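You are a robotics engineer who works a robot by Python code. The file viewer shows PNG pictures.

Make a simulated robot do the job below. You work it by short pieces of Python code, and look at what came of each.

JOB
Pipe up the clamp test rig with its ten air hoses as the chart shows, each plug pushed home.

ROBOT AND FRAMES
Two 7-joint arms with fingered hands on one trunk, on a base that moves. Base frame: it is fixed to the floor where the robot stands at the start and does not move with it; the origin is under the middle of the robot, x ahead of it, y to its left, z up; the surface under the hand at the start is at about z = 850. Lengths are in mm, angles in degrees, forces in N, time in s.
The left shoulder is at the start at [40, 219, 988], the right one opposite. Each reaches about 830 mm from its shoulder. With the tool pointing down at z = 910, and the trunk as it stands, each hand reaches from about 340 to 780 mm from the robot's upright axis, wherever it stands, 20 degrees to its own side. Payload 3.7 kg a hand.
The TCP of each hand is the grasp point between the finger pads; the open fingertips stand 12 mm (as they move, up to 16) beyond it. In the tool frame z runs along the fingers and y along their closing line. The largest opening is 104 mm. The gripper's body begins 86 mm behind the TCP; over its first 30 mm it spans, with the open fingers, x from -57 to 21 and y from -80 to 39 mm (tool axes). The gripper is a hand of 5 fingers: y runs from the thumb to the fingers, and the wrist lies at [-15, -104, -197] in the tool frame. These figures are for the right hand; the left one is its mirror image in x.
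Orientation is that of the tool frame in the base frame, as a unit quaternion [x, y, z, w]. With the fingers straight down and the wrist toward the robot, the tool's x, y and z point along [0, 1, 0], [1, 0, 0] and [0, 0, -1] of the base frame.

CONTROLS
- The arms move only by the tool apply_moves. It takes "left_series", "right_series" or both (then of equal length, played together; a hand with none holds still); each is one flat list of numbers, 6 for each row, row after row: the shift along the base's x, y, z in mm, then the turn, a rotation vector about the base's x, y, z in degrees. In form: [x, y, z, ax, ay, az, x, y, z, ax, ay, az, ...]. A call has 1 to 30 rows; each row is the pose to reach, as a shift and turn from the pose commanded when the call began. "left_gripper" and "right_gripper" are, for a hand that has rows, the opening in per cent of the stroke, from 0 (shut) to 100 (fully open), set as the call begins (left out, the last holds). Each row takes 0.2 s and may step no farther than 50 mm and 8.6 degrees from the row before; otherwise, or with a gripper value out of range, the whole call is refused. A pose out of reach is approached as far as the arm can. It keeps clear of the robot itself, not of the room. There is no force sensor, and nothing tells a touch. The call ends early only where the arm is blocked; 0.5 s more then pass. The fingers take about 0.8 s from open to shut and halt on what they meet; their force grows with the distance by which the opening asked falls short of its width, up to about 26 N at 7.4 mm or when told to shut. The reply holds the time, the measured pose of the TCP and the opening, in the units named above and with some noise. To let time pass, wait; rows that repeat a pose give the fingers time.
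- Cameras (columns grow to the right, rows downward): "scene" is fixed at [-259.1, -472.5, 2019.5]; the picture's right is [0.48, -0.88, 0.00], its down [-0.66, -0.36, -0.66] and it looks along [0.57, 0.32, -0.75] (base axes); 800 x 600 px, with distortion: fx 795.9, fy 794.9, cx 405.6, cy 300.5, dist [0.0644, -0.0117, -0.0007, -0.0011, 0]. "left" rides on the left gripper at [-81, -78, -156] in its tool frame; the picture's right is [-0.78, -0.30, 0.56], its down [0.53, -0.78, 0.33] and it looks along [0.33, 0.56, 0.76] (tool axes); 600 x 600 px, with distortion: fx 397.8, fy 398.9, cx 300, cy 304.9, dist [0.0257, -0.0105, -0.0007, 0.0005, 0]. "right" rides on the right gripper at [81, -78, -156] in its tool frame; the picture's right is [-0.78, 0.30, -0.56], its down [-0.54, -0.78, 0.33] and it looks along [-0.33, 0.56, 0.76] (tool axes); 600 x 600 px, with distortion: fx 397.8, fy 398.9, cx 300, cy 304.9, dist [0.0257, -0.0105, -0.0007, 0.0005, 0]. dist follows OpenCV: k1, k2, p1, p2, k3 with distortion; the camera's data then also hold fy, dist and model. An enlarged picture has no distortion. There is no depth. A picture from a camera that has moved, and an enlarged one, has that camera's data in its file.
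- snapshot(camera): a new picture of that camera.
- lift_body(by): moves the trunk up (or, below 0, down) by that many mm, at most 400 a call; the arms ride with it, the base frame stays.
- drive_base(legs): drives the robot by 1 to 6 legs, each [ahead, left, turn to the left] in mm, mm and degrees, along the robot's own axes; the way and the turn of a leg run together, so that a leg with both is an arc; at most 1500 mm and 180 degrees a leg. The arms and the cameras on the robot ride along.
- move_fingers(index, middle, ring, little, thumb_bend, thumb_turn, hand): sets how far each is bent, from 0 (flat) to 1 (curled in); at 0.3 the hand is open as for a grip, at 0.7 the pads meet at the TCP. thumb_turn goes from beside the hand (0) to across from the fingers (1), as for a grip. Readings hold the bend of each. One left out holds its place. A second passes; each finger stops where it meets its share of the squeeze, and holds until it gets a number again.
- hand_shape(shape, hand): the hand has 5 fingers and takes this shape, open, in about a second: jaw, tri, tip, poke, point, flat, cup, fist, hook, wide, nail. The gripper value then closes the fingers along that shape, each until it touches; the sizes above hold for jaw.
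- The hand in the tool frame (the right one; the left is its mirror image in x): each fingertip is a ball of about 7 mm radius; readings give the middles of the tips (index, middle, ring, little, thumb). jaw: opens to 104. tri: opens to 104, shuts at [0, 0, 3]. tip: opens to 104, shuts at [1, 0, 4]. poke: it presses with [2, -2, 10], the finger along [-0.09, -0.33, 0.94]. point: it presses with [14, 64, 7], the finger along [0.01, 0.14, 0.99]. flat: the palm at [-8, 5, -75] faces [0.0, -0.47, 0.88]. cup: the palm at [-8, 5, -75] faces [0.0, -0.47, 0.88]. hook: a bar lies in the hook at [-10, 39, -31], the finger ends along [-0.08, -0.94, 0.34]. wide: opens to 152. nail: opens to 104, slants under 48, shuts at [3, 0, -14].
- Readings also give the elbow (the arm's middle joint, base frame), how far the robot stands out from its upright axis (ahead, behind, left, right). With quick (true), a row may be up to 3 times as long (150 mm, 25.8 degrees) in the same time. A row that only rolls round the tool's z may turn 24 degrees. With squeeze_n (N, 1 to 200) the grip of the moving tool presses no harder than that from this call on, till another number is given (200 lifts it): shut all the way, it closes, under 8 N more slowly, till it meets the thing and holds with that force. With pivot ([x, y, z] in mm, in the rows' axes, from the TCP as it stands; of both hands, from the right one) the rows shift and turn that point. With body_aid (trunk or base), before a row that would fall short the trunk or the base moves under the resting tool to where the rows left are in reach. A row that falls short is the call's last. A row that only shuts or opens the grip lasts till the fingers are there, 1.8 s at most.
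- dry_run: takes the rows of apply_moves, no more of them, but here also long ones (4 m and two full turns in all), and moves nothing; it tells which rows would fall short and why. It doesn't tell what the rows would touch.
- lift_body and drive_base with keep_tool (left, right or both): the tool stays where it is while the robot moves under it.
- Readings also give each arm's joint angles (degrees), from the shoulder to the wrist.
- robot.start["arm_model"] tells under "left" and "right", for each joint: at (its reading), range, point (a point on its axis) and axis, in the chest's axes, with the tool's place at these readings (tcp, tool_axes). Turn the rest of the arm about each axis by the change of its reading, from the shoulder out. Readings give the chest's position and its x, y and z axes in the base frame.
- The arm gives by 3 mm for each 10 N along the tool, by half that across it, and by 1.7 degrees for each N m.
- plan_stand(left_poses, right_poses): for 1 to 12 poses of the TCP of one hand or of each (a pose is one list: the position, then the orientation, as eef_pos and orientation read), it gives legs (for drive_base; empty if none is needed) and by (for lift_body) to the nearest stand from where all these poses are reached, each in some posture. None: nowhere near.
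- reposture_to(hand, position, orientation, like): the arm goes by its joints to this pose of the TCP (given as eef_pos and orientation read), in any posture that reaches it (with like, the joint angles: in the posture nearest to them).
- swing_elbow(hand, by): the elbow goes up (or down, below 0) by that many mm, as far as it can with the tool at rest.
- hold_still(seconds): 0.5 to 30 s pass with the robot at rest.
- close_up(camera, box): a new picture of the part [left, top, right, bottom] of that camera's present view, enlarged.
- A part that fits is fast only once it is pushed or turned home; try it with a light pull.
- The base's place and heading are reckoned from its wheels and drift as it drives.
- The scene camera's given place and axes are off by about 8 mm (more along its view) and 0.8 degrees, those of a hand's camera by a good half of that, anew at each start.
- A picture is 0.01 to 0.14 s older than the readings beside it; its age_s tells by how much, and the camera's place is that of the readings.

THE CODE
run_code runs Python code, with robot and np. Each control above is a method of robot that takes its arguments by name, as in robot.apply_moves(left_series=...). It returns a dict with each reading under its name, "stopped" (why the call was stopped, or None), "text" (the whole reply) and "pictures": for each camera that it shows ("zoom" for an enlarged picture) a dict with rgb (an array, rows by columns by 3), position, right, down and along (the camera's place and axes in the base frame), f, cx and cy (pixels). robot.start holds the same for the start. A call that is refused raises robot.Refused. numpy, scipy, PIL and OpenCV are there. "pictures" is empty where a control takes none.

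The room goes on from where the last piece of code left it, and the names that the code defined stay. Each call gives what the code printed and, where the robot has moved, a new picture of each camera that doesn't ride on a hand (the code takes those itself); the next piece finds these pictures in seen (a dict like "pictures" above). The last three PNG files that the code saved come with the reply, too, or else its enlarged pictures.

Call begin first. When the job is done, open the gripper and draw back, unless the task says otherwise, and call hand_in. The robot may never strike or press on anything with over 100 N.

Request:
begin()

```text
The code runs in /workdir/runs/start0.
clock: 0.0
left_eef_pos: [461.5, 203.9, 1042.5]
left_orientation: [0.707, 0.707, 0.0, 0.0]
left_opening: 103.7
left_shape: jaw
left_bend: [0.3, 0.3, 0.3, 0.3, 0.3, 0.97]
left_fingertips: [[-5.8, 58.1, 2.2], [10.5, 58.9, 3.7], [28.1, 61.0, -0.4], [42.8, 57.2, -18.3], [0.1, -58.9, 2.2]]
left_joint angles: [98.3, 41.3, -48.4, 105.0, 73.3, -115.2, 52.0]
left_elbow: [282.7, 420.0, 1036.1]
right_eef_pos: [534.4, -202.6, 1039.2]
right_orientation: [0.707, 0.707, -0.001, -0.001]
right_opening: 103.8
right_shape: jaw
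right_bend: [0.3, 0.3, 0.3, 0.3, 0.3, 0.97]
right_fingertips: [[5.9, 58.0, 2.6], [-11.0, 59.1, 4.0], [-28.3, 59.5, 0.2], [-43.2, 56.8, -19.3], [0.2, -58.7, 2.5]]
right_joint angles: [100.1, 36.8, -55.0, 89.5, -112.4, 106.6, -137.2]
right_elbow: [296.8, -398.8, 1046.9]
trunk travel left (down, up): [-225.0, 246.0]
robot x, y, heading: [-3.2, 1.0, -0.2]
stands out: [610.0, 427.0, 496.0, 475.0]
chest position: [2.6, -0.6, 987.8]
chest axes: [[1.0, 0.0, -0.0018], [0.0, 1.0, -0.0001], [0.0018, 0.0001, 1.0]]
at 0 s; pictures: scene
```

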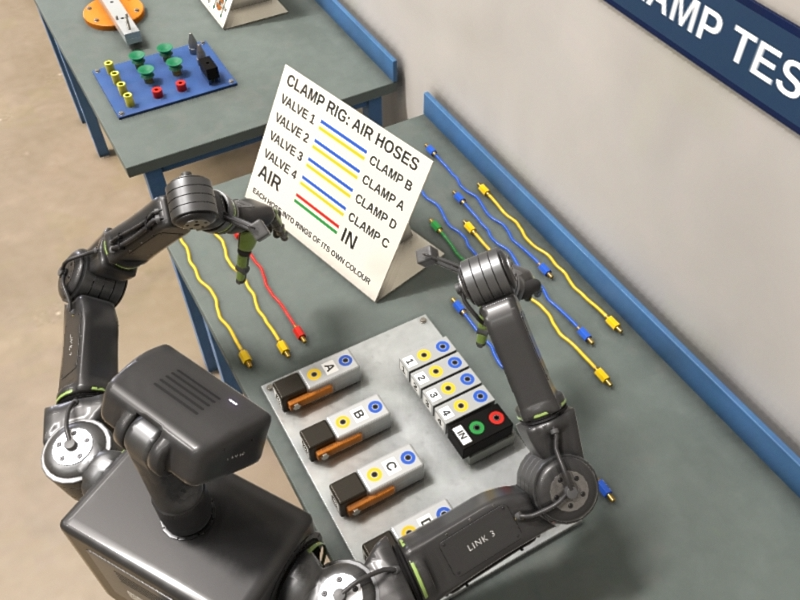

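```python
import numpy as np, cv2, json
from PIL import Image
print(robot.start.keys())
print(robot.start['arm_model'])
def save(p,name):
    Image.fromarray(np.asarray(p['rgb']).astype(np.uint8)).save(name)
r=robot.close_up(camera='scene',box=[230,50,450,310]); save(r['pictures']['zoom'],'a.png')
print(r['text'])
for c in ['left','right']:
    r=robot.snapshot(camera=c); p=r['pictures'][c]; save(p,c+'.png'); print({k:v for k,v in p.items() if k!='rgb'})
```

```text
dict_keys(['stopped', 'text', 'clock', 'left_eef_pos', 'left_orientation', 'left_opening', 'left_shape', 'left_bend', 'left_fingertips', 'left_joint angles', 'left_elbow', 'right_eef_pos', 'right_orientation', 'right_opening', 'right_shape', 'right_bend', 'right_fingertips', 'right_joint angles', 'right_elbow', 'trunk travel left (down, up)', 'robot x, y, heading', 'stands out', 'chest position', 'chest axes', 'pictures', 'arm_model'])
{'left': {'at': [98.25, 41.33, -48.35, 104.96, 73.27, -115.24, 51.97], 'range': [[-66.0, 170.0], [-23.0, 147.0], [-147.0, 147.0], [2.0, 144.0], [-164.0, 164.0], [-115.0, 115.0], [-172.0, 172.0]], 'point': [[38.3, 150.6, 0.7], [38.3, 219.1, 0.7], [109.0, 281.9, 11.1], [281.8, 417.3, 49.9], [315.6, 360.4, 119.1], [352.8, 218.6, 253.8], [386.0, 218.6, 209.9]], 'axis': [[0.0, -1.0, -0.0001], [-0.1453, -0.0001, 0.9894], [-0.7429, -0.6604, -0.1091], [0.5428, -0.499, -0.6756], [-0.1867, 0.7126, -0.6763], [-0.628, -0.616, -0.4756], [-0.6037, -0.0001, 0.7972]], 'slides': [False, False, False, False, False, False, False], 'tcp': [457.7, 203.6, 56.8], 'tool_axes': [[0.0, 1.0, 0.0001], [1.0, 0.0, 0.0024], [0.0024, 0.0001, -1.0]]}, 'right': {'at': [100.07, 36.82, -55.0, 89.52, -112.39, 106.58, -137.25], 'range': [[-66.0, 170.0], [-23.0, 147.0], [-147.0, 147.0], [2.0, 144.0], [-164.0, 164.0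], [-115.0, 115.0], [-172.0, 172.0]], 'point': [[38.3, -150.7, 0.6], [38.3, -219.2, 0.6], [113.3, -276.2, 14.1], [295.9, -396.2, 58.5], [348.0, -347.3, 122.3], [425.3, -217.7, 252.2], [458.5, -217.7, 208.4]], 'axis': [[0.0, -1.0, -0.0001], [0.1766, 0.0001, -0.9843], [0.788, -0.5993, 0.1413], [-0.4829, -0.4592, 0.7456], [0.3885, 0.6507, 0.6524], [-0.5417, 0.734, -0.4096], [0.6035, 0.0005, -0.7973]], 'slides': [False, False, False, False, False, False, False], 'tcp': [530.2, -202.7, 55.2], 'tool_axes': [[-0.0006, 1.0, 0.0001], [1.0, 0.0006, 0.0021], [0.0021, 0.0001, -1.0]]}}
2.33 times; it has an f, cx and cy of its own
{'position': array([ 384.1,  123. , 1198.1]), 'right': array([-0.2965, -0.7754, -0.5574]), 'down': array([-0.7769,  0.5354, -0.3314]), 'along': array([ 0.5554,  0.3348, -0.7613]), 'f': 397.8, 'cx': 300.0, 'cy': 304.9, 'fy': 398.9, 'dist': array([ 0.0257, -0.0105, -0.0007,  0.0005,  0.    ]), 'model': 'radial', 'age_s': 0.093}
{'position': array([ 455.3, -122.2, 1196.8]), 'right': array([ 0.297 , -0.7756,  0.5569]), 'down': array([-0.7774, -0.5352, -0.3307]), 'along': array([ 0.5546, -0.3346, -0.762 ]), 'f': 397.8, 'cx': 300.0, 'cy': 304.9, 'fy': 398.9, 'dist': array([ 0.0257, -0.0105, -0.0007,  0.0005,  0.    ]), 'model': 'radial', 'age_s': 0.101}
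at 0 s; pictures: a.png, left.png, right.png
```

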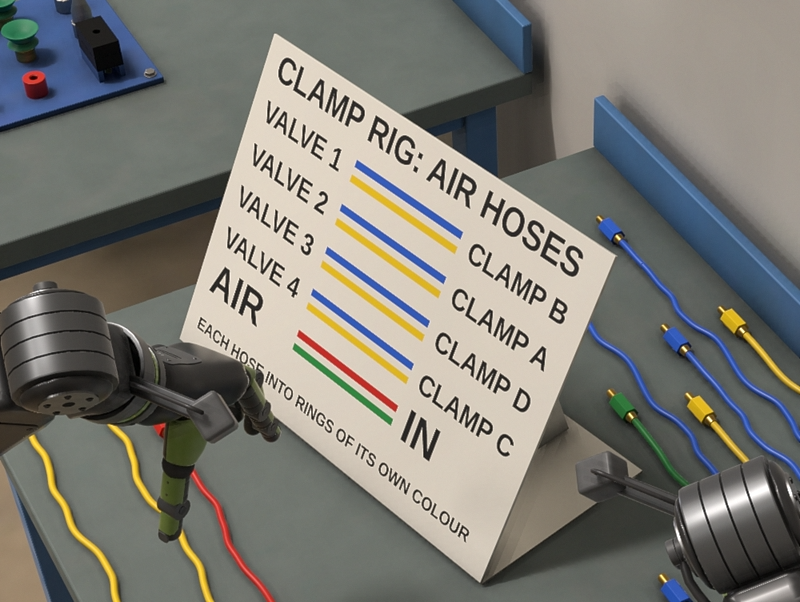

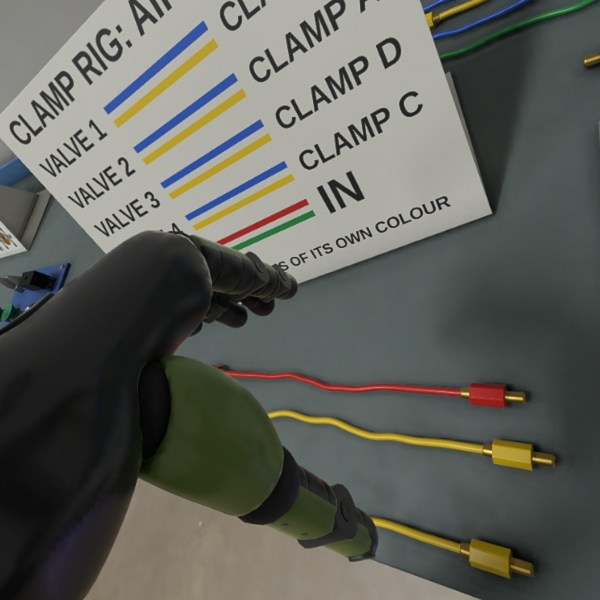

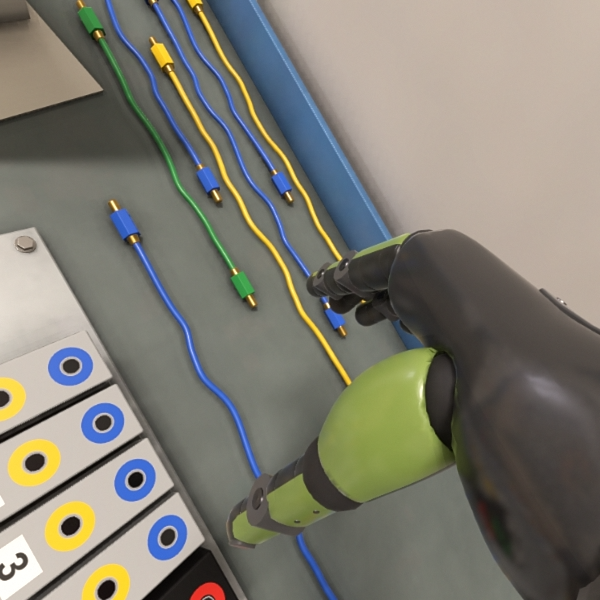

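```python
r=robot.close_up(camera='scene',box=[250,300,650,600]); save(r['pictures']['zoom'],'a.png')
r=robot.close_up(camera='scene',box=[400,120,680,400]); save(r['pictures']['zoom'],'b.png')
print({k:v for k,v in r['pictures']['zoom'].items() if k!='rgb'})
print({k:v for k,v in robot.start['pictures']['scene'].items() if k!='rgb'})
```

```text
{'position': array([-259.1, -472.5, 2019.5]), 'right': array([ 0.4838, -0.8752,  0.    ]), 'down': array([-0.66  , -0.3649, -0.6568]), 'along': array([ 0.5748,  0.3178, -0.7541]), 'f': 1712.7, 'cx': 112.5, 'cy': 387.3, 'age_s': 0.101}
{'position': array([-259.1, -472.5, 2019.5]), 'right': array([ 0.4838, -0.8752,  0.    ]), 'down': array([-0.66  , -0.3649, -0.6568]), 'along': array([ 0.5748,  0.3178, -0.7541]), 'f': 795.9, 'cx': 405.6, 'cy': 300.5, 'fy': 794.9, 'dist': array([ 0.0644, -0.0117, -0.0007, -0.0011,  0.    ]), 'model': 'radial', 'age_s': 0.101}
at 0 s; pictures: a.png, b.png
```

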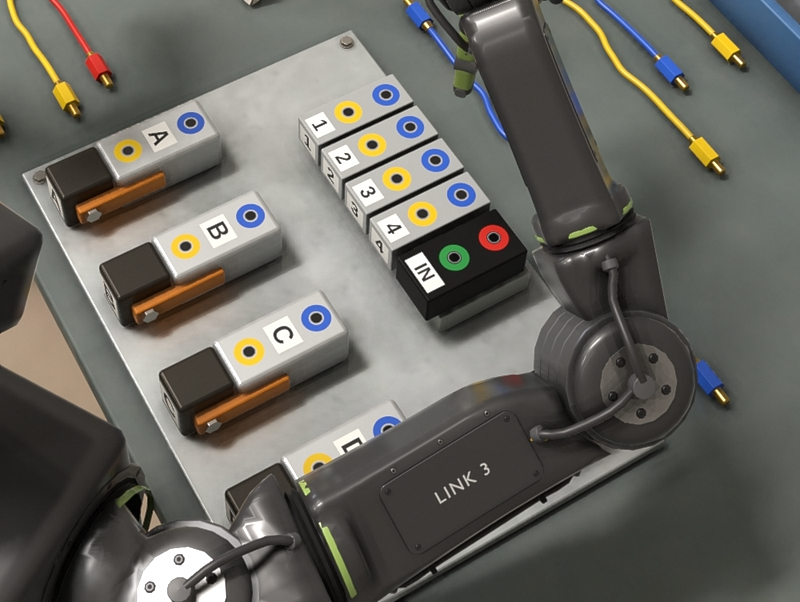

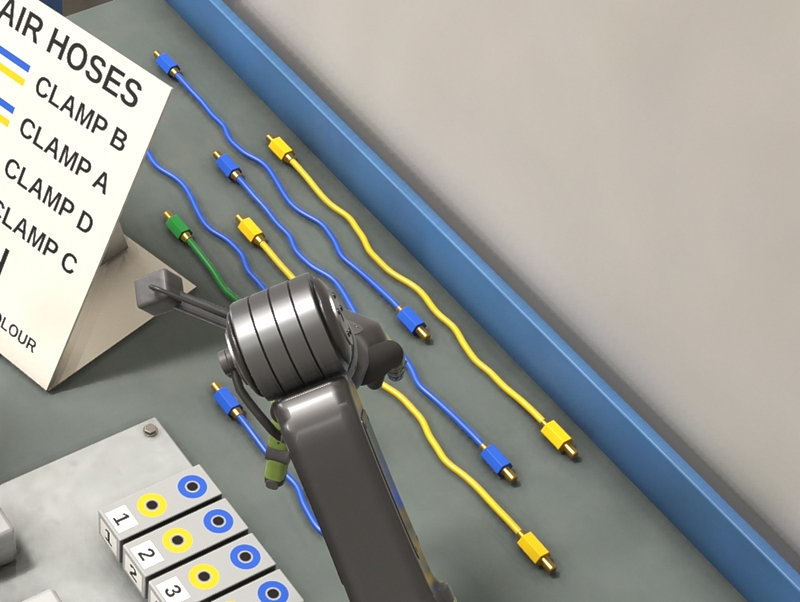

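```python
src = r'''
import numpy as np, cv2, json, time
from PIL import Image, ImageDraw
from scipy.spatial.transform import Rotation as Rot, Slerp
np.set_printoptions(precision=2, suppress=True, linewidth=160)
def save(p,name):
    a = p['rgb'] if isinstance(p,dict) else p
    Image.fromarray(np.asarray(a).astype(np.uint8)).save(name)
def Kd(p):
    K=np.array([[p['f'],0,p['cx']],[0,p.get('fy',p['f']),p['cy']],[0,0,1.]])
    d=np.array(p.get('dist',np.zeros(5)),float)
    return K,d
def camR(p):
    M=np.array([p['right'],p['down'],p['along']],float).T
    U,_,Vt=np.linalg.svd(M); return U@Vt
def ray(p,uv):
    K,d=Kd(p)
    n=cv2.undistortPoints(np.array(uv,float).reshape(-1,1,2),K,d).reshape(-1,2)
    v=np.c_[n,np.ones(len(n))]@camR(p).T
    v/=np.linalg.norm(v,axis=1)[:,None]
    return v if np.ndim(uv)>1 else v[0]
def onz(p,uv,z):
    v=ray(p,uv); o=np.array(p['position'],float)
    t=(z-o[2])/v[...,2]
    return o+v*np.asarray(t)[...,None]
def proj(p,X):
    K,d=Kd(p); X=np.array(X,float)
    Y=(X.reshape(-1,3)-np.array(p['position']))@camR(p)
    uv,_=cv2.projectPoints(Y.reshape(-1,1,3),np.zeros(3),np.zeros(3),K,d)
    uv=uv.reshape(-1,2)
    return uv if X.ndim>1 else uv[0]
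def tri(obs):
    A=np.zeros((3,3));b=np.zeros(3)
    for p,uv in obs:
        v=ray(p,uv);M=np.eye(3)-np.outer(v,v);A+=M;b+=M@np.array(p['position'],float)
    X=np.linalg.solve(A,b)
    return X,[float(np.linalg.norm(proj(p,X)-np.array(uv))) for p,uv in obs]
'''
open('/workdir/h.py','w').write(src) if False else None
exec(src)
S=robot.start['pictures']['scene']
for n,uv,z in [('A y',(314,375),890),('A b',(345,361),890),('B y',(342,423),890),('B b',(375,407),890),('Cy',(374,475),890),('Cb',(408,459),890),('Db',(443,513),890),('1y',(424,355),890),('1b',(443,347),890),('4y',(461,406),890),('4b',(480,397),890),('INg',(477,428),890),('INr',(497,418),890),
   ('plate c',(425,315),855),('plate c2',(262,387),855),('y1',(246,358),858),('y2',(284,348),858),('red',(300,333),858),('chart bl',(377,302),850),('chart back',(437,254),850),('far y',(615,325),858),('far b',(431,150),858),('blue r',(606,491),858),('blue l',(457,305),858),('table c',(426,116),850),('table edge',(168,245),850),('table edge2',(330,545),850)]:
    print(n,onz(S,uv,z))
```

```text
A y [374.41  59.54 890.  ]
A b [426.13  28.42 890.  ]
B y [315.05 -34.76 890.  ]
B b [368.55 -66.68 890.  ]
Cy [ 258.16 -129.71  890.  ]
Cb [ 308.91 -162.93  890.  ]
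Db [ 253.67 -254.14  890.  ]
1y [505.18 -87.31 890.  ]
1b [ 537.48 -108.64  890.  ]
4y [ 440.39 -192.51  890.  ]
4b [ 472.36 -212.7   890.  ]
INg [ 414.5  -234.67  890.  ]
INr [ 448.14 -255.42  890.  ]
plate c [614.25 -32.02 855.  ]
plate c2 [328.06 142.01 855.  ]
y1 [364.78 203.32 858.  ]
y2 [416.84 156.25 858.  ]
red [460.4  150.39 858.  ]
chart bl [602.01  67.12 850.  ]
chart back [774.4  25.2 850. ]
far y [ 762.96 -356.85  858.  ]
far b [1058.62  188.85  858.  ]
blue r [ 428.09 -457.38  858.  ]
blue l [664.03 -75.26 858.  ]
table c [1177.43  264.87  850.  ]
table edge [528.31 521.92 850.  ]
table edge2 [ 141.86 -118.89  850.  ]
at 0 s; pictures: none, as the robot has not moved
```

```python
ST={}
def upd(r):
    for k,v in r.items():
        if k not in ('pictures','text'): ST[k]=v
    if r.get('stopped'): print('STOPPED:',r['stopped'])
    return r
upd(robot.start)
def pose(h):
    return np.array(ST[h+'_eef_pos'],float), Rot.from_quat(ST[h+'_orientation'])
r=upd(robot.lift_body(by=200)); print(r['text'])
```

```text
clock: 3.0
left_eef_pos: [461.9, 203.1, 1240.5]
left_orientation: [0.707, 0.707, 0.0, 0.0]
left_opening: 103.7
left_shape: jaw
left_bend: [0.3, 0.3, 0.3, 0.3, 0.3, 0.97]
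left_fingertips: [[-5.8, 58.1, 2.2], [10.5, 58.9, 3.7], [28.1, 61.0, -0.4], [42.8, 57.2, -18.3], [0.1, -58.9, 2.2]]
left_joint angles: [97.8, 41.4, -48.0, 105.5, 73.2, -115.4, 52.2]
left_elbow: [282.9, 415.8, 1237.0]
right_eef_pos: [534.0, -203.2, 1238.6]
right_orientation: [0.707, 0.707, -0.002, -0.001]
right_opening: 103.8
right_shape: jaw
right_bend: [0.3, 0.3, 0.3, 0.3, 0.3, 0.97]
right_fingertips: [[5.9, 58.0, 2.6], [-11.0, 59.1, 4.0], [-28.3, 59.5, 0.2], [-43.2, 56.8, -19.3], [0.2, -58.7, 2.5]]
right_joint angles: [99.7, 37.1, -55.0, 90.2, -112.3, 106.6, -136.9]
right_elbow: [295.8, -397.1, 1244.1]
trunk travel left (down, up): [-425.0, 46.0]
robot x, y, heading: [-3.2, 1.0, -0.2]
stands out: [610.0, 324.0, 497.0, 477.0]
chest position: [3.8, 1.1, 1189.0]
chest axes: [[1.0, 0.0, -0.0028], [0.0, 1.0, -0.0001], [0.0028, 0.0001, 1.0]]
at 3 s; pictures: scene
```

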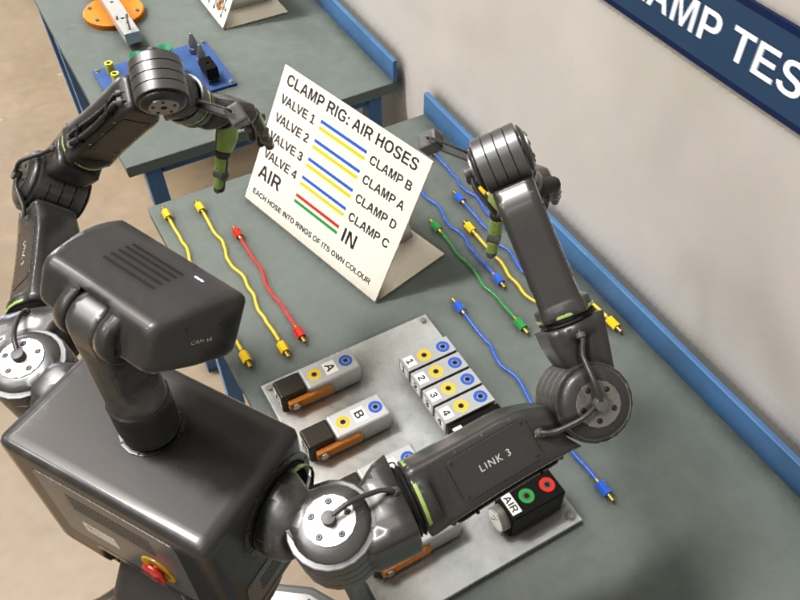

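```python
for sh in ['tri','tip','nail']:
    r=upd(robot.hand_shape(shape=sh,hand='right'))
    print(sh,r['right_bend'],r['right_fingertips'],r['right_opening'])
    for g in [40,17,0]:
        r=upd(robot.apply_moves(right_series=[0]*6*5,right_gripper=g))
        print('  ',g,r['right_bend'],r['right_fingertips'],r['right_opening'], r['right_eef_pos'])
        if g==17:
            p=robot.snapshot(camera='right')['pictures']['right']; save(p,sh+'.png')
print(r['text']); print(r['pictures'].keys())
```

```text
tri [0.31, 0.3, 0.94, 0.92, 0.3, 0.97] [[7.6, 57.6, 3.2], [-9.2, 59.5, 4.0], [-26.0, -7.9, -52.9], [-35.7, -9.6, -56.0], [0.2, -58.7, 2.5]] 101.9
   40 [0.54, 0.54, 0.95, 0.96, 0.53, 1.0] [[8.8, 27.7, 3.7], [-8.6, 27.8, 3.5], [-23.7, -6.1, -54.7], [-35.8, -7.5, -60.8], [0.8, -28.8, 3.5]] 42.2 [531.8, -203.4, 1240.8]
   17 [0.63, 0.63, 0.95, 0.96, 0.63, 1.0] [[9.0, 15.2, 4.0], [-9.6, 15.7, 3.6], [-25.1, -6.8, -55.1], [-35.4, -7.7, -61.8], [0.0, -17.0, 2.9]] 17.8 [531.8, -203.4, 1240.9]
   0 [0.71, 0.72, 1.0, 1.0, 0.74, 1.0] [[7.9, 2.7, 4.0], [-8.4, 1.4, 1.8], [-24.7, -6.3, -64.5], [-37.0, -7.3, -69.1], [-0.3, -0.6, 1.1]] 0.2 [531.8, -203.4, 1240.9]
tip [0.33, 0.92, 0.97, 0.98, 0.35, 0.98] [[1.1, 56.6, 2.6], [-8.7, -4.8, -45.6], [-24.4, -7.4, -58.8], [-36.2, -7.7, -64.0], [0.1, -53.2, 3.3]] 92.6
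   40 [0.54, 0.93, 0.95, 0.96, 0.55, 1.0] [[0.1, 26.5, 4.3], [-9.3, -3.9, -47.1], [-24.3, -7.5, -55.5], [-37.1, -7.7, -62.0], [0.6, -27.7, 3.1]] 39.9 [531.8, -203.4, 1240.9]
   17 [0.63, 0.93, 0.95, 0.96, 0.64, 1.0] [[-0.1, 16.6, 4.2], [-9.3, -3.9, -47.1], [-25.2, -6.6, -56.3], [-36.6, -7.7, -62.0], [0.4, -17.5, 3.0]] 15.9 [531.8, -203.4, 1240.9]
   0 [0.69, 0.97, 0.99, 1.0, 0.7, 1.0] [[1.8, 2.7, 3.1], [-8.9, -3.8, -53.1], [-24.9, -5.8, -61.4], [-37.4, -7.4, -67.8], [-1.8, -4.7, 3.4]] 0.0 [531.8, -203.4, 1240.9]
nail [0.33, 0.93, 0.96, 0.98, 0.33, 1.0] [[-0.3, 52.6, 4.4], [-8.8, -3.2, -47.3], [-25.5, -5.3, -57.5], [-35.7, -7.4, -64.5], [0.1, -53.3, 2.5]] 95.4
   40 [0.64, 0.93, 0.95, 0.96, 0.42, 1.0] [[1.4, 28.5, -13.8], [-8.8, -3.2, -47.3], [-24.3, -7.4, -54.3], [-36.8, -7.8, -61.6], [0.6, -28.1, -15.6]] 42.3 [531.8, -203.4, 1240.9]
   17 [0.72, 0.93, 0.95, 0.96, 0.5, 1.0] [[2.9, 16.2, -13.8], [-8.8, -3.2, -47.3], [-24.8, -6.7, -55.8], [-35.9, -8.1, -62.2], [2.8, -17.0, -15.1]] 18.0 [531.8, -203.4, 1240.9]
   0 [0.77, 0.98, 1.0, 1.0, 0.51, 1.0] [[5.3, 3.4, -14.3], [-8.7, -3.9, -55.5], [-24.1, -7.4, -62.7], [-35.4, -7.1, -68.1], [3.0, -7.8, -14.8]] 0.1 [531.8, -203.4, 1240.9]
clock: 25.6
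left_eef_pos: [461.2, 203.4, 1242.7]
left_orientation: [0.707, 0.707, 0.0, 0.0]
left_opening: 103.7
left_shape: jaw
left_bend: [0.3, 0.3, 0.3, 0.3, 0.3, 0.97]
left_fingertips: [[-5.8, 58.1, 2.2], [10.5, 58.9, 3.7], [28.1, 61.0, -0.4], [42.8, 57.2, -18.3], [0.1, -58.9, 2.2]]
left_joint angles: [97.9, 41.4, -48.0, 105.4, 73.2, -115.5, 52.2]
left_elbow: [282.9, 415.8, 1237.0]
right_eef_pos: [531.8, -203.4, 1240.9]
right_orientation: [0.707, 0.707, -0.001, -0.001]
right_opening: 0.1
right_shape: nail
right_bend: [0.77, 0.98, 1.0, 1.0, 0.51, 1.0]
right_fingertips: [[5.3, 3.4, -14.3], [-8.7, -3.9, -55.5], [-24.1, -7.4, -62.7], [-35.4, -7.1, -68.1], [3.0, -7.8, -14.8]]
right_joint angles: [100.0, 37.1, -54.9, 90.1, -112.2, 106.8, -136.9]
right_elbow: [294.9, -401.2, 1250.6]
right joints allow a turn about the tool's z of: [100.0, -30.0]
trunk travel left (down, up): [-425.0, 46.0]
robot x, y, heading: [-3.2, 1.0, -0.2]
stands out: [581.0, 324.0, 496.0, 476.0]
chest position: [3.5, 1.1, 1189.0]
chest axes: [[1.0, 0.0, -0.0026], [0.0, 1.0, -0.0001], [0.0026, 0.0001, 1.0]]
dict_keys([])
at 26 s; pictures: scene, tri.png, tip.png, nail.png
```

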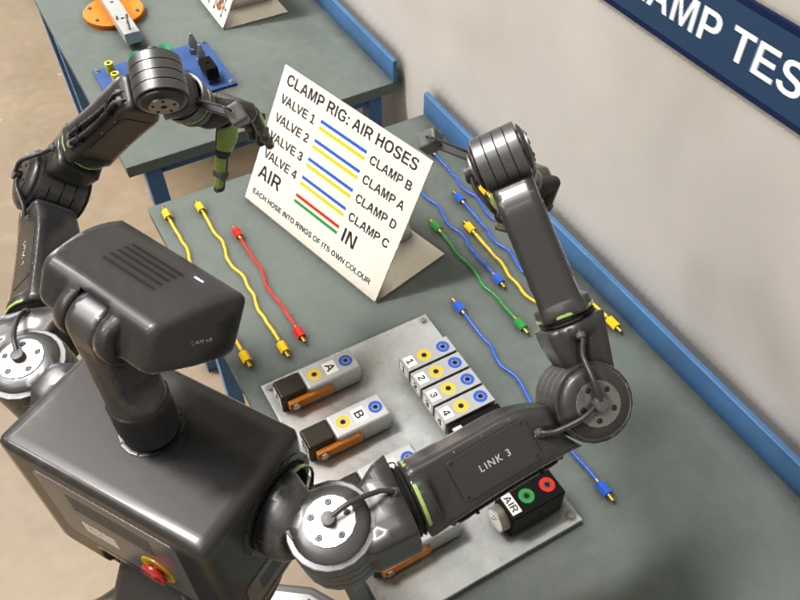

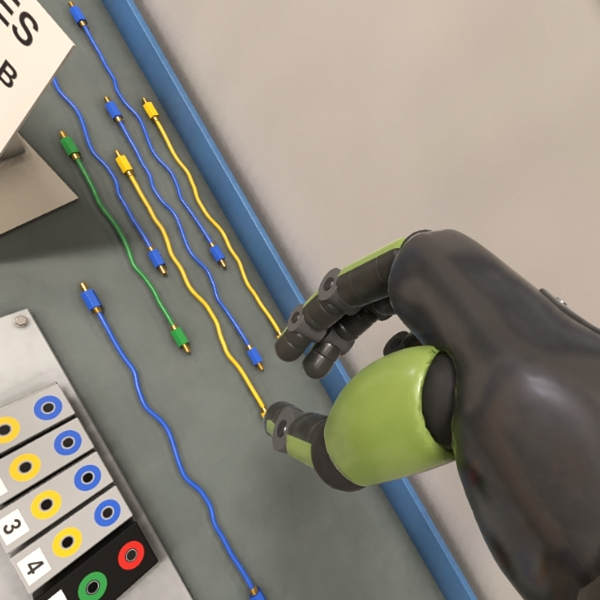

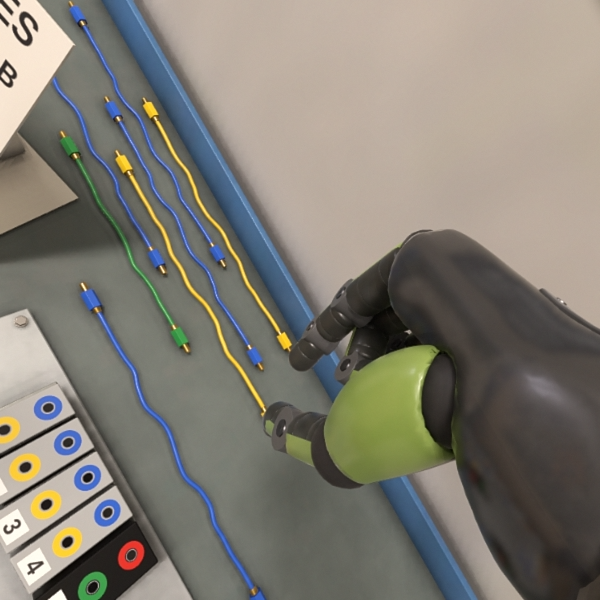

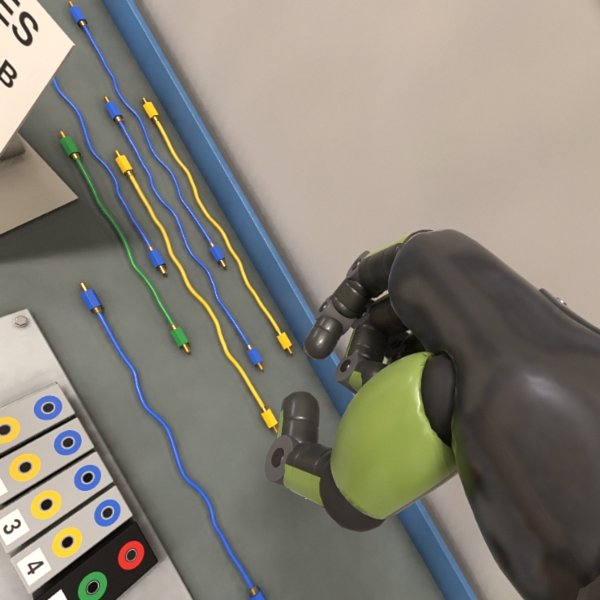

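```python
src2 = r'''
AM=robot.start['arm_model']
def chest():
    return np.array(ST['chest position'],float), np.array(ST['chest axes'],float).T
def fk_chest(h,q,full=False):
    m=AM[h]; R=np.eye(3); t=np.zeros(3); pts=[]; axs=[]
    for i in range(7):
        ax=np.array(m['axis'][i]); ax=ax/np.linalg.norm(ax); p=np.array(m['point'][i])
        pts.append(R@p+t); axs.append(R@ax)
        Ri=Rot.from_rotvec(ax*np.radians(q[i]-m['at'][i])).as_matrix()
        t=R@(p-Ri@p)+t; R=R@Ri
    P=R@np.array(m['tcp'])+t; A=R@np.array(m['tool_axes']).T
    return (P,A,np.array(pts),np.array(axs)) if full else (P,A)
def fk(h,q):
    c,C=chest(); P,A=fk_chest(h,q); return c+C@P, C@A
CMD={}
def sync(h):
    CMD[h]=pose(h)
def mkrows(h,p1,R1,step=40,astep=7,p0=None,R0=None,n=None):
    pc,Rc=CMD[h]
    if p0 is None: p0,R0=pc,Rc
    dp=np.array(p1,float)-p0; rv=(R1*R0.inv()).as_rotvec()
    if n is None: n=max(1,int(np.ceil(max(np.linalg.norm(dp)/step,np.degrees(np.linalg.norm(rv))/astep))))
    return [(p0+dp*k/n, Rot.from_rotvec(rv*k/n)*R0) for k in range(1,n+1)]
def flat(h,poses):
    pc,Rc=CMD[h]; out=[]
    for p,R in poses:
        out+=list(map(float,p-pc))+list(map(float,np.degrees((R*Rc.inv()).as_rotvec())))
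    return out
def play(L=None,R=None,verbose=True,**kw):
    seq={k:v for k,v in (('left',L),('right',R)) if v}
    n=max(len(v) for v in seq.values())
    for k in seq: seq[k]=list(seq[k])+[seq[k][-1]]*(n-len(seq[k]))
    i=0
    while i<n:
        j=min(n,i+30)
        # keep the total turn of one call under 170 degrees
        for k,v in seq.items():
            for jj in range(i,j):
                if np.degrees((v[jj][1]*CMD[k][1].inv()).magnitude())>165: j=jj; break
        a={k+'_series':flat(k,v[i:j]) for k,v in seq.items()}
        r=upd(robot.apply_moves(**a,**kw))
        bad=False
        for k,v in seq.items():
            CMD[k]=v[j-1]; p,Q=pose(k)
            e=np.linalg.norm(p-CMD[k][0]); ea=np.degrees((Q*CMD[k][1].inv()).magnitude())
            if r.get('stopped') or e>6 or ea>3:
                print('!!',k,'err',round(e,1),round(ea,1),p,ST[k+'_joint angles'])
                if r.get('stopped'): sync(k); bad=True
        if bad: print(r['text'][:400]); return False
        i=j
    return True
def goto(h,p=None,R=None,g=None,step=40,astep=7,hold=0,**kw):
    if p is None: p=CMD[h][0]
    if R is None: R=CMD[h][1]
    rows=mkrows(h,p,R,step,astep); rows+= [rows[-1]]*hold
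    if g is not None: kw[h+'_gripper']=g
    return play(**{h[0].upper():rows},**kw)
def dry(h,p,R):
    r=robot.dry_run(**{h+'_series':flat(h,mkrows(h,p,R,n=6))}); return r['text']
def snap(c,name=None):
    p=robot.snapshot(camera=c)['pictures'][c]
    p['st']=dict(ST); p['cam']=c
    if name: save(p,name)
    return p
def zoom(c,box,name=None):
    p=robot.close_up(camera=c,box=[int(round(b)) for b in box])['pictures']['zoom']
    p['st']=dict(ST); p['cam']=c
    if name: save(p,name)
    return p
def Rz(a): return Rot.from_euler('z',a,degrees=True)
def Rax(ax,a):
    ax=np.array(ax,float); return Rot.from_rotvec(ax/np.linalg.norm(ax)*np.radians(a))
RD=Rot.from_matrix(np.array([[0,1,0],[1,0,0],[0,0,-1.]]).T)
'''
exec(src2)
for h in ['left','right']:
    P,A=fk(h,ST[h+'_joint angles']); print(P,pose(h)[0],np.degrees((Rot.from_matrix(A)*pose(h)[1].inv()).magnitude())); sync(h)
upd(robot.hand_shape(shape='tip',hand='right'));upd(robot.hand_shape(shape='tip',hand='left'))
print(dry('right',[330,-260,1150],Rz(-10)*RD))
print(dry('right',[250,-300,1100],Rz(0)*RD))
r=robot.snapshot(camera='right'); print(r.keys()); print(r['text'])
```

```text
[ 460.05  205.04 1243.37] [ 461.2  203.4 1242.7] 0.09190856556496085
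[ 531.56 -202.09 1242.46] [ 531.8 -203.4 1240.9] 0.11288000956484037
every row is in reach
right fingertips at the last pose, as now bent (base frame): [[384.0, -269.0, 1147.0], [325.0, -266.0, 1198.0], [320.0, -283.0, 1207.0], [317.0, -293.0, 1213.0], [272.0, -249.0, 1148.0]]
right hand would fall short: row 5, 6 (row 5: joint 4 at its end (1 is at the shoulder); short by 14.0 mm and 0.0 degrees; the last pose is in reach with the trunk moved by -100.0 mm; with body_aid the robot looks for a place from which the rows are in reach)
right fingertips at the last pose, as now bent (base frame): [[305.0, -299.0, 1097.0], [247.0, -307.0, 1148.0], [244.0, -324.0, 1157.0], [243.0, -335.0, 1163.0], [191.0, -299.0, 1098.0]]
dict_keys(['stopped', 'text', 'taken', 'pictures'])
taken
at 28 s; pictures: scene
```

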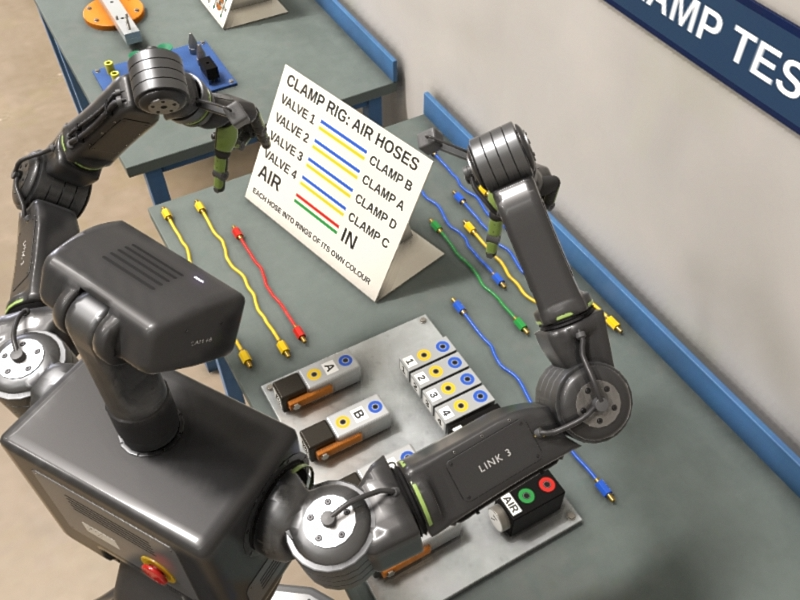

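```python
src3=r'''
from scipy.optimize import least_squares
RNG={h:np.array(AM[h]['range'],float) for h in AM}
_AX={h:[np.array(a)/np.linalg.norm(a) for a in AM[h]['axis']] for h in AM}
_PT={h:np.array(AM[h]['point'],float) for h in AM}
_K={h:[np.array([[0,-a[2],a[1]],[a[2],0,-a[0]],[-a[1],a[0],0]]) for a in _AX[h]] for h in AM}
_K2={h:[k@k for k in _K[h]] for h in AM}
_I3=np.eye(3)
def _orth(M):
    U,_,Vt=np.linalg.svd(M); return U@Vt
_TA={h:_orth(np.array(AM[h]['tool_axes']).T) for h in AM}
def fk_chest(h,q,full=False):
    m=AM[h]; R=_I3; t=np.zeros(3); pts=np.empty((7,3)); axs=np.empty((7,3))
    d=np.radians(np.array(q)-m['at']); s=np.sin(d); c=np.cos(d)
    for i in range(7):
        p=_PT[h][i]; pts[i]=R@p+t; axs[i]=R@_AX[h][i]
        Ri=_I3+s[i]*_K[h][i]+(1-c[i])*_K2[h][i]
        t=R@(p-Ri@p)+t; R=R@Ri
    P=R@m['tcp']+t; A=R@_TA[h]
    return (P,A,pts,axs) if full else (P,A)
def _rv(M):
    c=(np.trace(M)-1)/2; v=np.array([M[2,1]-M[1,2],M[0,2]-M[2,0],M[1,0]-M[0,1]])/2; s=np.linalg.norm(v)
    if s<1e-9: return v if c>0 else np.array([np.pi,0,0])
    return v/s*np.arctan2(s,c)
def ik(h,p,R,q0=None,ch=None,it=60,null=0.15):
    c,C=chest() if ch is None else ch
    pt=C.T@(np.array(p,float)-c); At=C.T@R.as_matrix()
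    q=np.array(ST[h+'_joint angles'] if q0 is None else q0,float); lo,hi=RNG[h].T; mid=(lo+hi)/2; half=(hi-lo)/2
    for k in range(it):
        P,A,pts,axs=fk_chest(h,q,True)
        e=np.r_[(pt-P)/200,_rv(At@A.T)]
        J=np.r_[np.cross(axs,P-pts).T/200,axs.T]
        u=(q-mid)/half
        w=np.ones(7)
        Ji=J.T@np.linalg.inv(J@J.T+1e-3*np.eye(6))
        dq=Ji@e
        at=((q<=lo+1e-6)&(dq<0))|((q>=hi-1e-6)&(dq>0))
        if at.any():
            J2=J*(~at); Ji=J2.T@np.linalg.inv(J2@J2.T+1e-3*np.eye(6)); dq=Ji@e
        elif k<it-12:
            g=-null*u**5; dq=dq+g-Ji@(J@g)
        mx=np.abs(dq).max()
        if mx>0.35: dq*=0.35/mx
        q=np.clip(q+np.degrees(dq),lo,hi)
        if mx<2e-4: break
    P,A=fk_chest(h,q)
    err=np.linalg.norm(pt-P)+3*np.degrees(np.linalg.norm(_rv(At@A.T)))
    marg=np.min(np.minimum(q-lo,hi-q))
    return q,err,marg
CAMT={'right':(np.array([81,-78,-156.]),_orth(np.array([[-0.78,0.30,-0.56],[-0.54,-0.78,0.33],[-0.33,0.56,0.76]]).T)),
      'left':(np.array([-81,-78,-156.]),_orth(np.array([[-0.78,-0.30,0.56],[0.53,-0.78,0.33],[0.33,0.56,0.76]]).T))}
def lookat(h,campos,target,roll,uv=None):
    # tool pose that puts the camera at campos with target at pixel uv; roll about the line of sight
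    t,C=CAMT[h]
    if uv is None: uv=(220,220) if h=='right' else (380,220)
    v=C@np.array([(uv[0]-300)/398,(uv[1]-305)/398,1]); v/=np.linalg.norm(v)
    d=np.array(target,float)-campos; d/=np.linalg.norm(d)
    v0=RD.apply(v); ax=np.cross(v0,d); R=Rot.from_rotvec(ax/np.linalg.norm(ax)*np.arccos(v0@d))*RD
    R=Rax(d,roll)*R
    return np.array(campos,float)-R.apply(t),R
def bestlook(h,campos,target,uv=None,rolls=range(-90,91,15)):
    out=[]
    for ro in rolls:
        p,R=lookat(h,campos,target,ro,uv); q,e,m=ik(h,p,R)
        out.append((e,m,ro,p,R,q))
    ok=[o for o in out if o[0]<1]
    if not ok: return None
    return max(ok,key=lambda o:min(o[1],25)-0.03*np.abs(o[5]-ST[h+'_joint angles']).max())
'''
exec(src3)
t0=time.time()
for cp in [(400,-180,1350),(450,-350,1300),(330,-100,1300),(550,-200,1300)]:
    o=bestlook('right',cp,(370,-190,890),uv=(250,250))
    print(cp,None if o is None else (o[:4],o[5]))
print(time.time()-t0)
```

```text
(400, -180, 1350) ((np.float64(1.5352627398845507e-05), np.float64(16.73021003234932), 90, array([ 337.84, -144.02, 1171.61])), array([130.28,  50.35, -92.89, 122.53, -58.36,  98.27, -12.38]))
(450, -350, 1300) ((np.float64(4.758844413379313e-05), np.float64(14.889291113229945), 90, array([ 364.34, -256.33, 1155.53])), array([106.04,  76.  , -78.07, 109.89, -56.74, 100.11, -48.77]))
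(330, -100, 1300) ((np.float64(9.804575056013661e-06), np.float64(16.37466858563546), 0, array([ 304.46, -186.33, 1130.07])), array([ 125.32,   53.56,  -95.48,  123.98,  -65.58,   98.63, -103.04]))
(550, -200, 1300) ((np.float64(7.407259573891757e-05), np.float64(11.134935842758424), 90, array([ 431.83, -155.4 , 1154.99])), array([ 124.65,   38.21, -107.36,   88.49,  -51.06,  103.87,  -35.23]))
0.7046158313751221
at 28 s; pictures: none, as the robot has not moved
```

```python
V=[]
def look(h,cp,tg,uv=None,rolls=range(-30,31,15),name=None,keep=True):
    o=bestlook(h,cp,tg,uv,rolls)
    if o is None: print('no look',cp); return None
    if not goto(h,o[3],o[4],hold=2): return None
    p=snap(h,name)
    if keep: V.append(p)
    print(len(V)-1,'cam',p['position'],'tcp',ST[h+'_eef_pos'],ST[h+'_joint angles'])
    return p
look('right',(350,-130,1330),(370,-190,890),uv=(240,250),name='a.png')
look('right',(330,-300,1330),(330,-270,890),uv=(240,250),name='b.png',rolls=range(0,61,15))
```

```text
0 cam [ 348.5 -127.4 1328.9] tcp [297.8, -178.6, 1151.3] [120.4, 56.9, -82.8, 126.3, -63.1, 104.2, -72.2]
1 cam [ 330.2 -300.3 1331.6] tcp [264.2, -284.6, 1151.5] [120.0, 86.9, -78.6, 129.1, -59.6, 109.1, -67.8]
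at 32 s; pictures: scene, a.png, b.png
```

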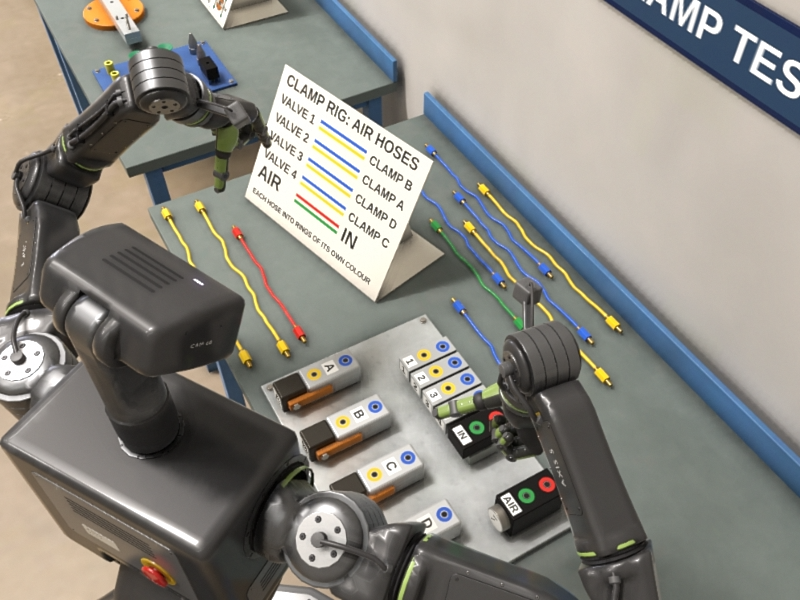

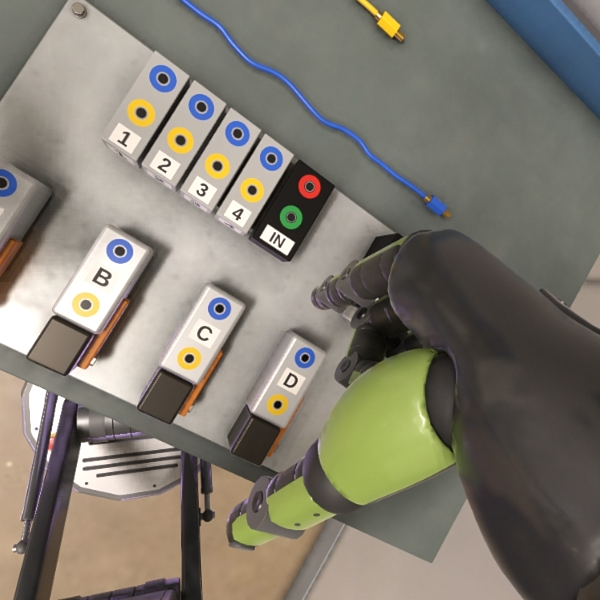

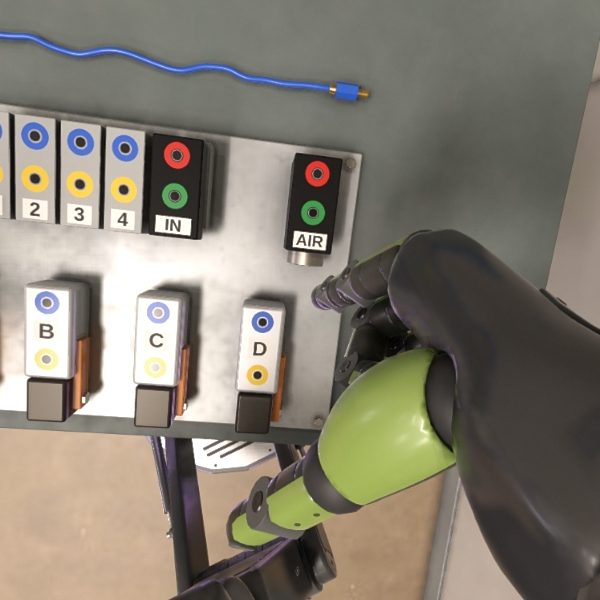

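```python
TH=-32.3
def tab(X): return Rz(-TH).apply(X)
def untab(X): return Rz(TH).apply(X)
a,b=V
print('right edge',tab(onz(b,[(598,40),(549,285)],850)),tab(onz(a,[(432,561),(468,492),(562,298)],850)))
print('front edge',tab(onz(b,[(5,429),(300,444)],850)),tab(onz(a,[(5,372),(262,482),(432,561)],850)))
print('skirt',tab(onz(b,[(445,470),(430,595)],0)),tab(onz(a,[(325,525),(288,595)],0)))
print('back',tab(onz(a,[(488,5),(597,110)],850)))
print('base',tab(onz(a,[(22,395),(30,440),(70,485),(130,500),(180,488)],250)))
print('elbow',tab(ST['right_elbow']),ST['stands out'])
Sc=seen['scene']
for n,uv in [('y1',(167,214)),('y1',(246,358)),('y2',(200,207)),('y2',(284,348)),('r',(238,232)),('r',(300,333)),('b1',(457,305)),('b1',(606,491)),('g',(435,226)),('g',(521,325)),('b2',(499,280)),('y3',(470,228)),('y3',(602,377)),('b3',(459,198)),('b3',(585,336)),('b4',(431,150)),('b4',(545,270)),('y4',(484,190)),('y4',(614,324))]:
    print(n,tab(onz(Sc,uv,858)))
print('chart',tab(onz(Sc,[(377,302),(246,197),(444,255),(426,116),(149,208)],850)))
```

```text
right edge [[ 706.8  -439.81  850.  ]
 [ 420.68 -446.8   850.  ]] [[ 182.27 -441.83  850.  ]
 [ 295.53 -440.22  850.  ]
 [ 622.97 -420.3   850.  ]]
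front edge [[ 176.4   206.48  850.  ]
 [ 179.75 -151.78  850.  ]] [[ 175.64  172.26  850.  ]
 [ 182.12 -142.03  850.  ]
 [ 182.27 -441.83  850.  ]]
skirt [[-344.73 -844.65    0.  ]
 [-881.25 -876.39    0.  ]] [[-183.6  -842.42    0.  ]
 [-464.51 -850.52    0.  ]]
back [[ 870.05  -74.88  850.  ]
 [ 883.04 -306.59  850.  ]]
base [[ -91.08  232.51  250.  ]
 [-179.82  163.69  250.  ]
 [-243.73   28.81  250.  ]
 [-224.42 -119.8   250.  ]
 [-147.8  -218.93  250.  ]]
elbow [ 346.31 -413.07 1212.2 ] [529.0, 326.0, 495.0, 603.0]
y1 [193.96 805.78 858.  ]
y1 [199.69 366.77 858.  ]
y2 [262.22 793.83 858.  ]
y2 [268.85 354.81 858.  ]
r [305.39 682.98 858.  ]
r [308.79 373.13 858.  ]
b1 [601.49 291.22 858.  ]
b1 [ 606.25 -157.86  858.  ]
g [674.77 501.71 858.  ]
g [681.27 190.65 858.  ]
b2 [708.16 307.19 858.  ]
y3 [736.13 461.04 858.  ]
y3 [739.69  22.2  858.  ]
b3 [764.73 552.63 858.  ]
b3 [770.32 111.69 858.  ]
b4 [793.9 725.3 858. ]
b4 [803.46 285.75 858.  ]
y4 [826.43 548.56 858.  ]
y4 [835.49 108.88 858.  ]
chart [[472.99 378.41 850.  ]
 [362.3  786.39 850.  ]
 [652.23 425.72 850.  ]
 [853.7  853.05 850.  ]
 [167.39 851.43 850.  ]]
at 32 s; pictures: none, as the robot has not moved
```

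```python
z1=zoom('right',[295,40,395,140],'a.png'); z2=zoom('right',[90,120,210,240],'b.png'); z3=zoom('scene',[215,300,349,400],'c.png')
print(z1['rgb'].shape,z1['f'],z3['f'])
```

```text
(600, 600, 3) 2400.9 4778.5
at 32 s; pictures: a.png, b.png, c.png
```

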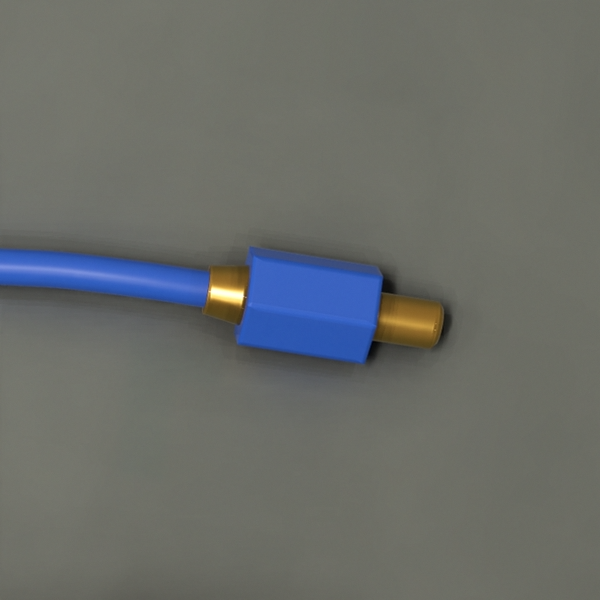

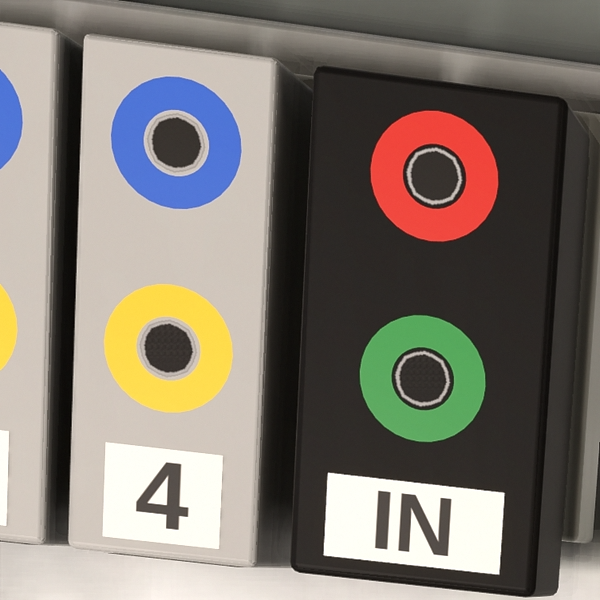

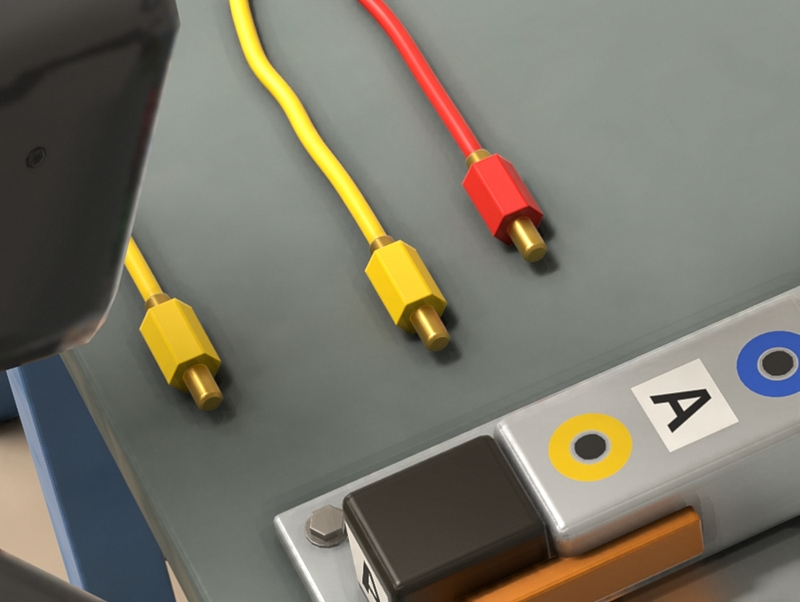

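```python
src4=r'''
from scipy import ndimage as ndi
def cmask(rgb,col):
    hsv=cv2.cvtColor(np.asarray(rgb).astype(np.uint8),cv2.COLOR_RGB2HSV).astype(int); H,S_,V_=hsv[...,0],hsv[...,1],hsv[...,2]
    if col=='b': return (H>100)&(H<122)&(S_>95)&(V_>50)
    if col=='y': return (H>19)&(H<33)&(S_>95)&(V_>90)
    if col=='r': return ((H<7)|(H>172))&(S_>120)&(V_>70)
    if col=='g': return (H>55)&(H<82)&(S_>80)&(V_>50)
def rings(p,ports,tol=10,rad=12):
    out={}; img=np.asarray(p['rgb']); Hh,W=img.shape[:2]; ms={}
    for n,X in ports.items():
        col=n[-1]
        if (X-p['position'])@p['along']<30: continue
        an=np.linspace(0,2*np.pi,24,endpoint=False)
        c=proj(p,X); o=proj(p,X+rad*np.c_[np.cos(an),np.sin(an),0*an])
        if o.min()<2 or o[:,0].max()>W-3 or o[:,1].max()>Hh-3: continue
        ar=cv2.contourArea(o.astype(np.float32)); rp=np.ptp(o,axis=0).max()/2
        if col not in ms:
            m=ndi.binary_fill_holes(cmask(img,col)); ms[col]=ndi.label(m)[0]
        lab=ms[col]; best=None
        R_=int(rp*(1+tol/rad)); x0,y0=int(c[0]),int(c[1])
        for l in np.unique(lab[max(0,y0-R_):y0+R_,max(0,x0-R_):x0+R_]):
            if l==0: continue
            m=(lab==l); A=m.sum()
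            if not 0.72*ar<A<1.35*ar: continue
            cn=max(cv2.findContours(m.astype(np.uint8),cv2.RETR_EXTERNAL,cv2.CHAIN_APPROX_NONE)[0],key=len)
            (ex,ey),(a,b),an_=cv2.fitEllipse(cn)
            em=np.pi*(a+1)*(b+1)/4
            if abs(A/em-1)>0.06 or A/cv2.contourArea(cv2.convexHull(cn))<0.98: continue
            yy,xx=np.nonzero(m); cc=np.array([xx.mean(),yy.mean()]); d=np.linalg.norm(cc-c)
            if d<rp*tol/rad and (best is None or d<best[0]): best=(d,cc-(o.mean(0)-c))
        if best: out[n]=best[1]
    return out
'''
exec(src4)
PT={}
for n,v in zip('ABCD',[251,140,28,-83]): PT[n+'y']=[284,v,890]; PT[n+'b']=[345,v,890]
for n,v in zip('1234',[196,155,114,73]): PT[n+'y']=[474,v,890]; PT[n+'b']=[512,v,890]
PT['Ig']=[476,23,890];PT['Ir']=[515,23,890];PT['Sg']=[476,-130,890];PT['Sr']=[515,-130,890]
print(tab(onz(V[1],[(313,212),(317,173),(257,375),(262,321),(175,196),(177,155),(35,178)],890)))
print(tri([(V[0],(277,404)),(V[1],(257,375))]),tri([(V[0],(309,186)),(V[1],(177,155))]),tri([(V[0],(180,139)),(V[1],(35,178))]))
look('right',(480,-300,1250),(380,-200,890),uv=(240,230),rolls=range(0,91,15),name='a.png')
look('right',(500,-100,1280),(400,-150,890),uv=(240,230),rolls=range(30,91,15),name='b.png')
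look('right',(300,-50,1230),(400,-120,890),uv=(220,230),rolls=range(-30,1,15),name='c.png')
```

```text
[[ 472.06 -128.15  890.  ]
 [ 512.76 -127.45  890.  ]
 [ 282.72  -85.94  890.  ]
 [ 346.38  -85.25  890.  ]
 [ 470.23   18.33  890.  ]
 [ 511.12   18.82  890.  ]
 [ 469.81  155.04  890.  ]]
(array([ 196.14, -225.6 ,  901.26]), [0.35988182217388287, 0.35342360827971564]) (array([ 435.91, -259.37,  912.56]), [0.44233345322437034, 0.5130628047280248]) (array([ 472.71, -128.43,  910.65]), [0.26774233795260943, 0.2936617573316381])
2 cam [ 480.7 -300.3 1251. ] tcp [375.8, -220.6, 1111.5] [108.5, 67.2, -89.5, 109.3, -57.7, 97.2, -44.0]
3 cam [ 503.6  -98.3 1280.2] tcp [403.7, -74.0, 1117.3] [116.7, 29.2, -95.7, 100.1, -60.2, 100.5, -13.3]
4 cam [ 301.   -50.1 1231.6] tcp [346.0, -161.0, 1079.3] [115.0, 41.3, -94.3, 123.5, -82.2, 96.2, -124.8]
at 40 s; pictures: scene, a.png, b.png, c.png
```

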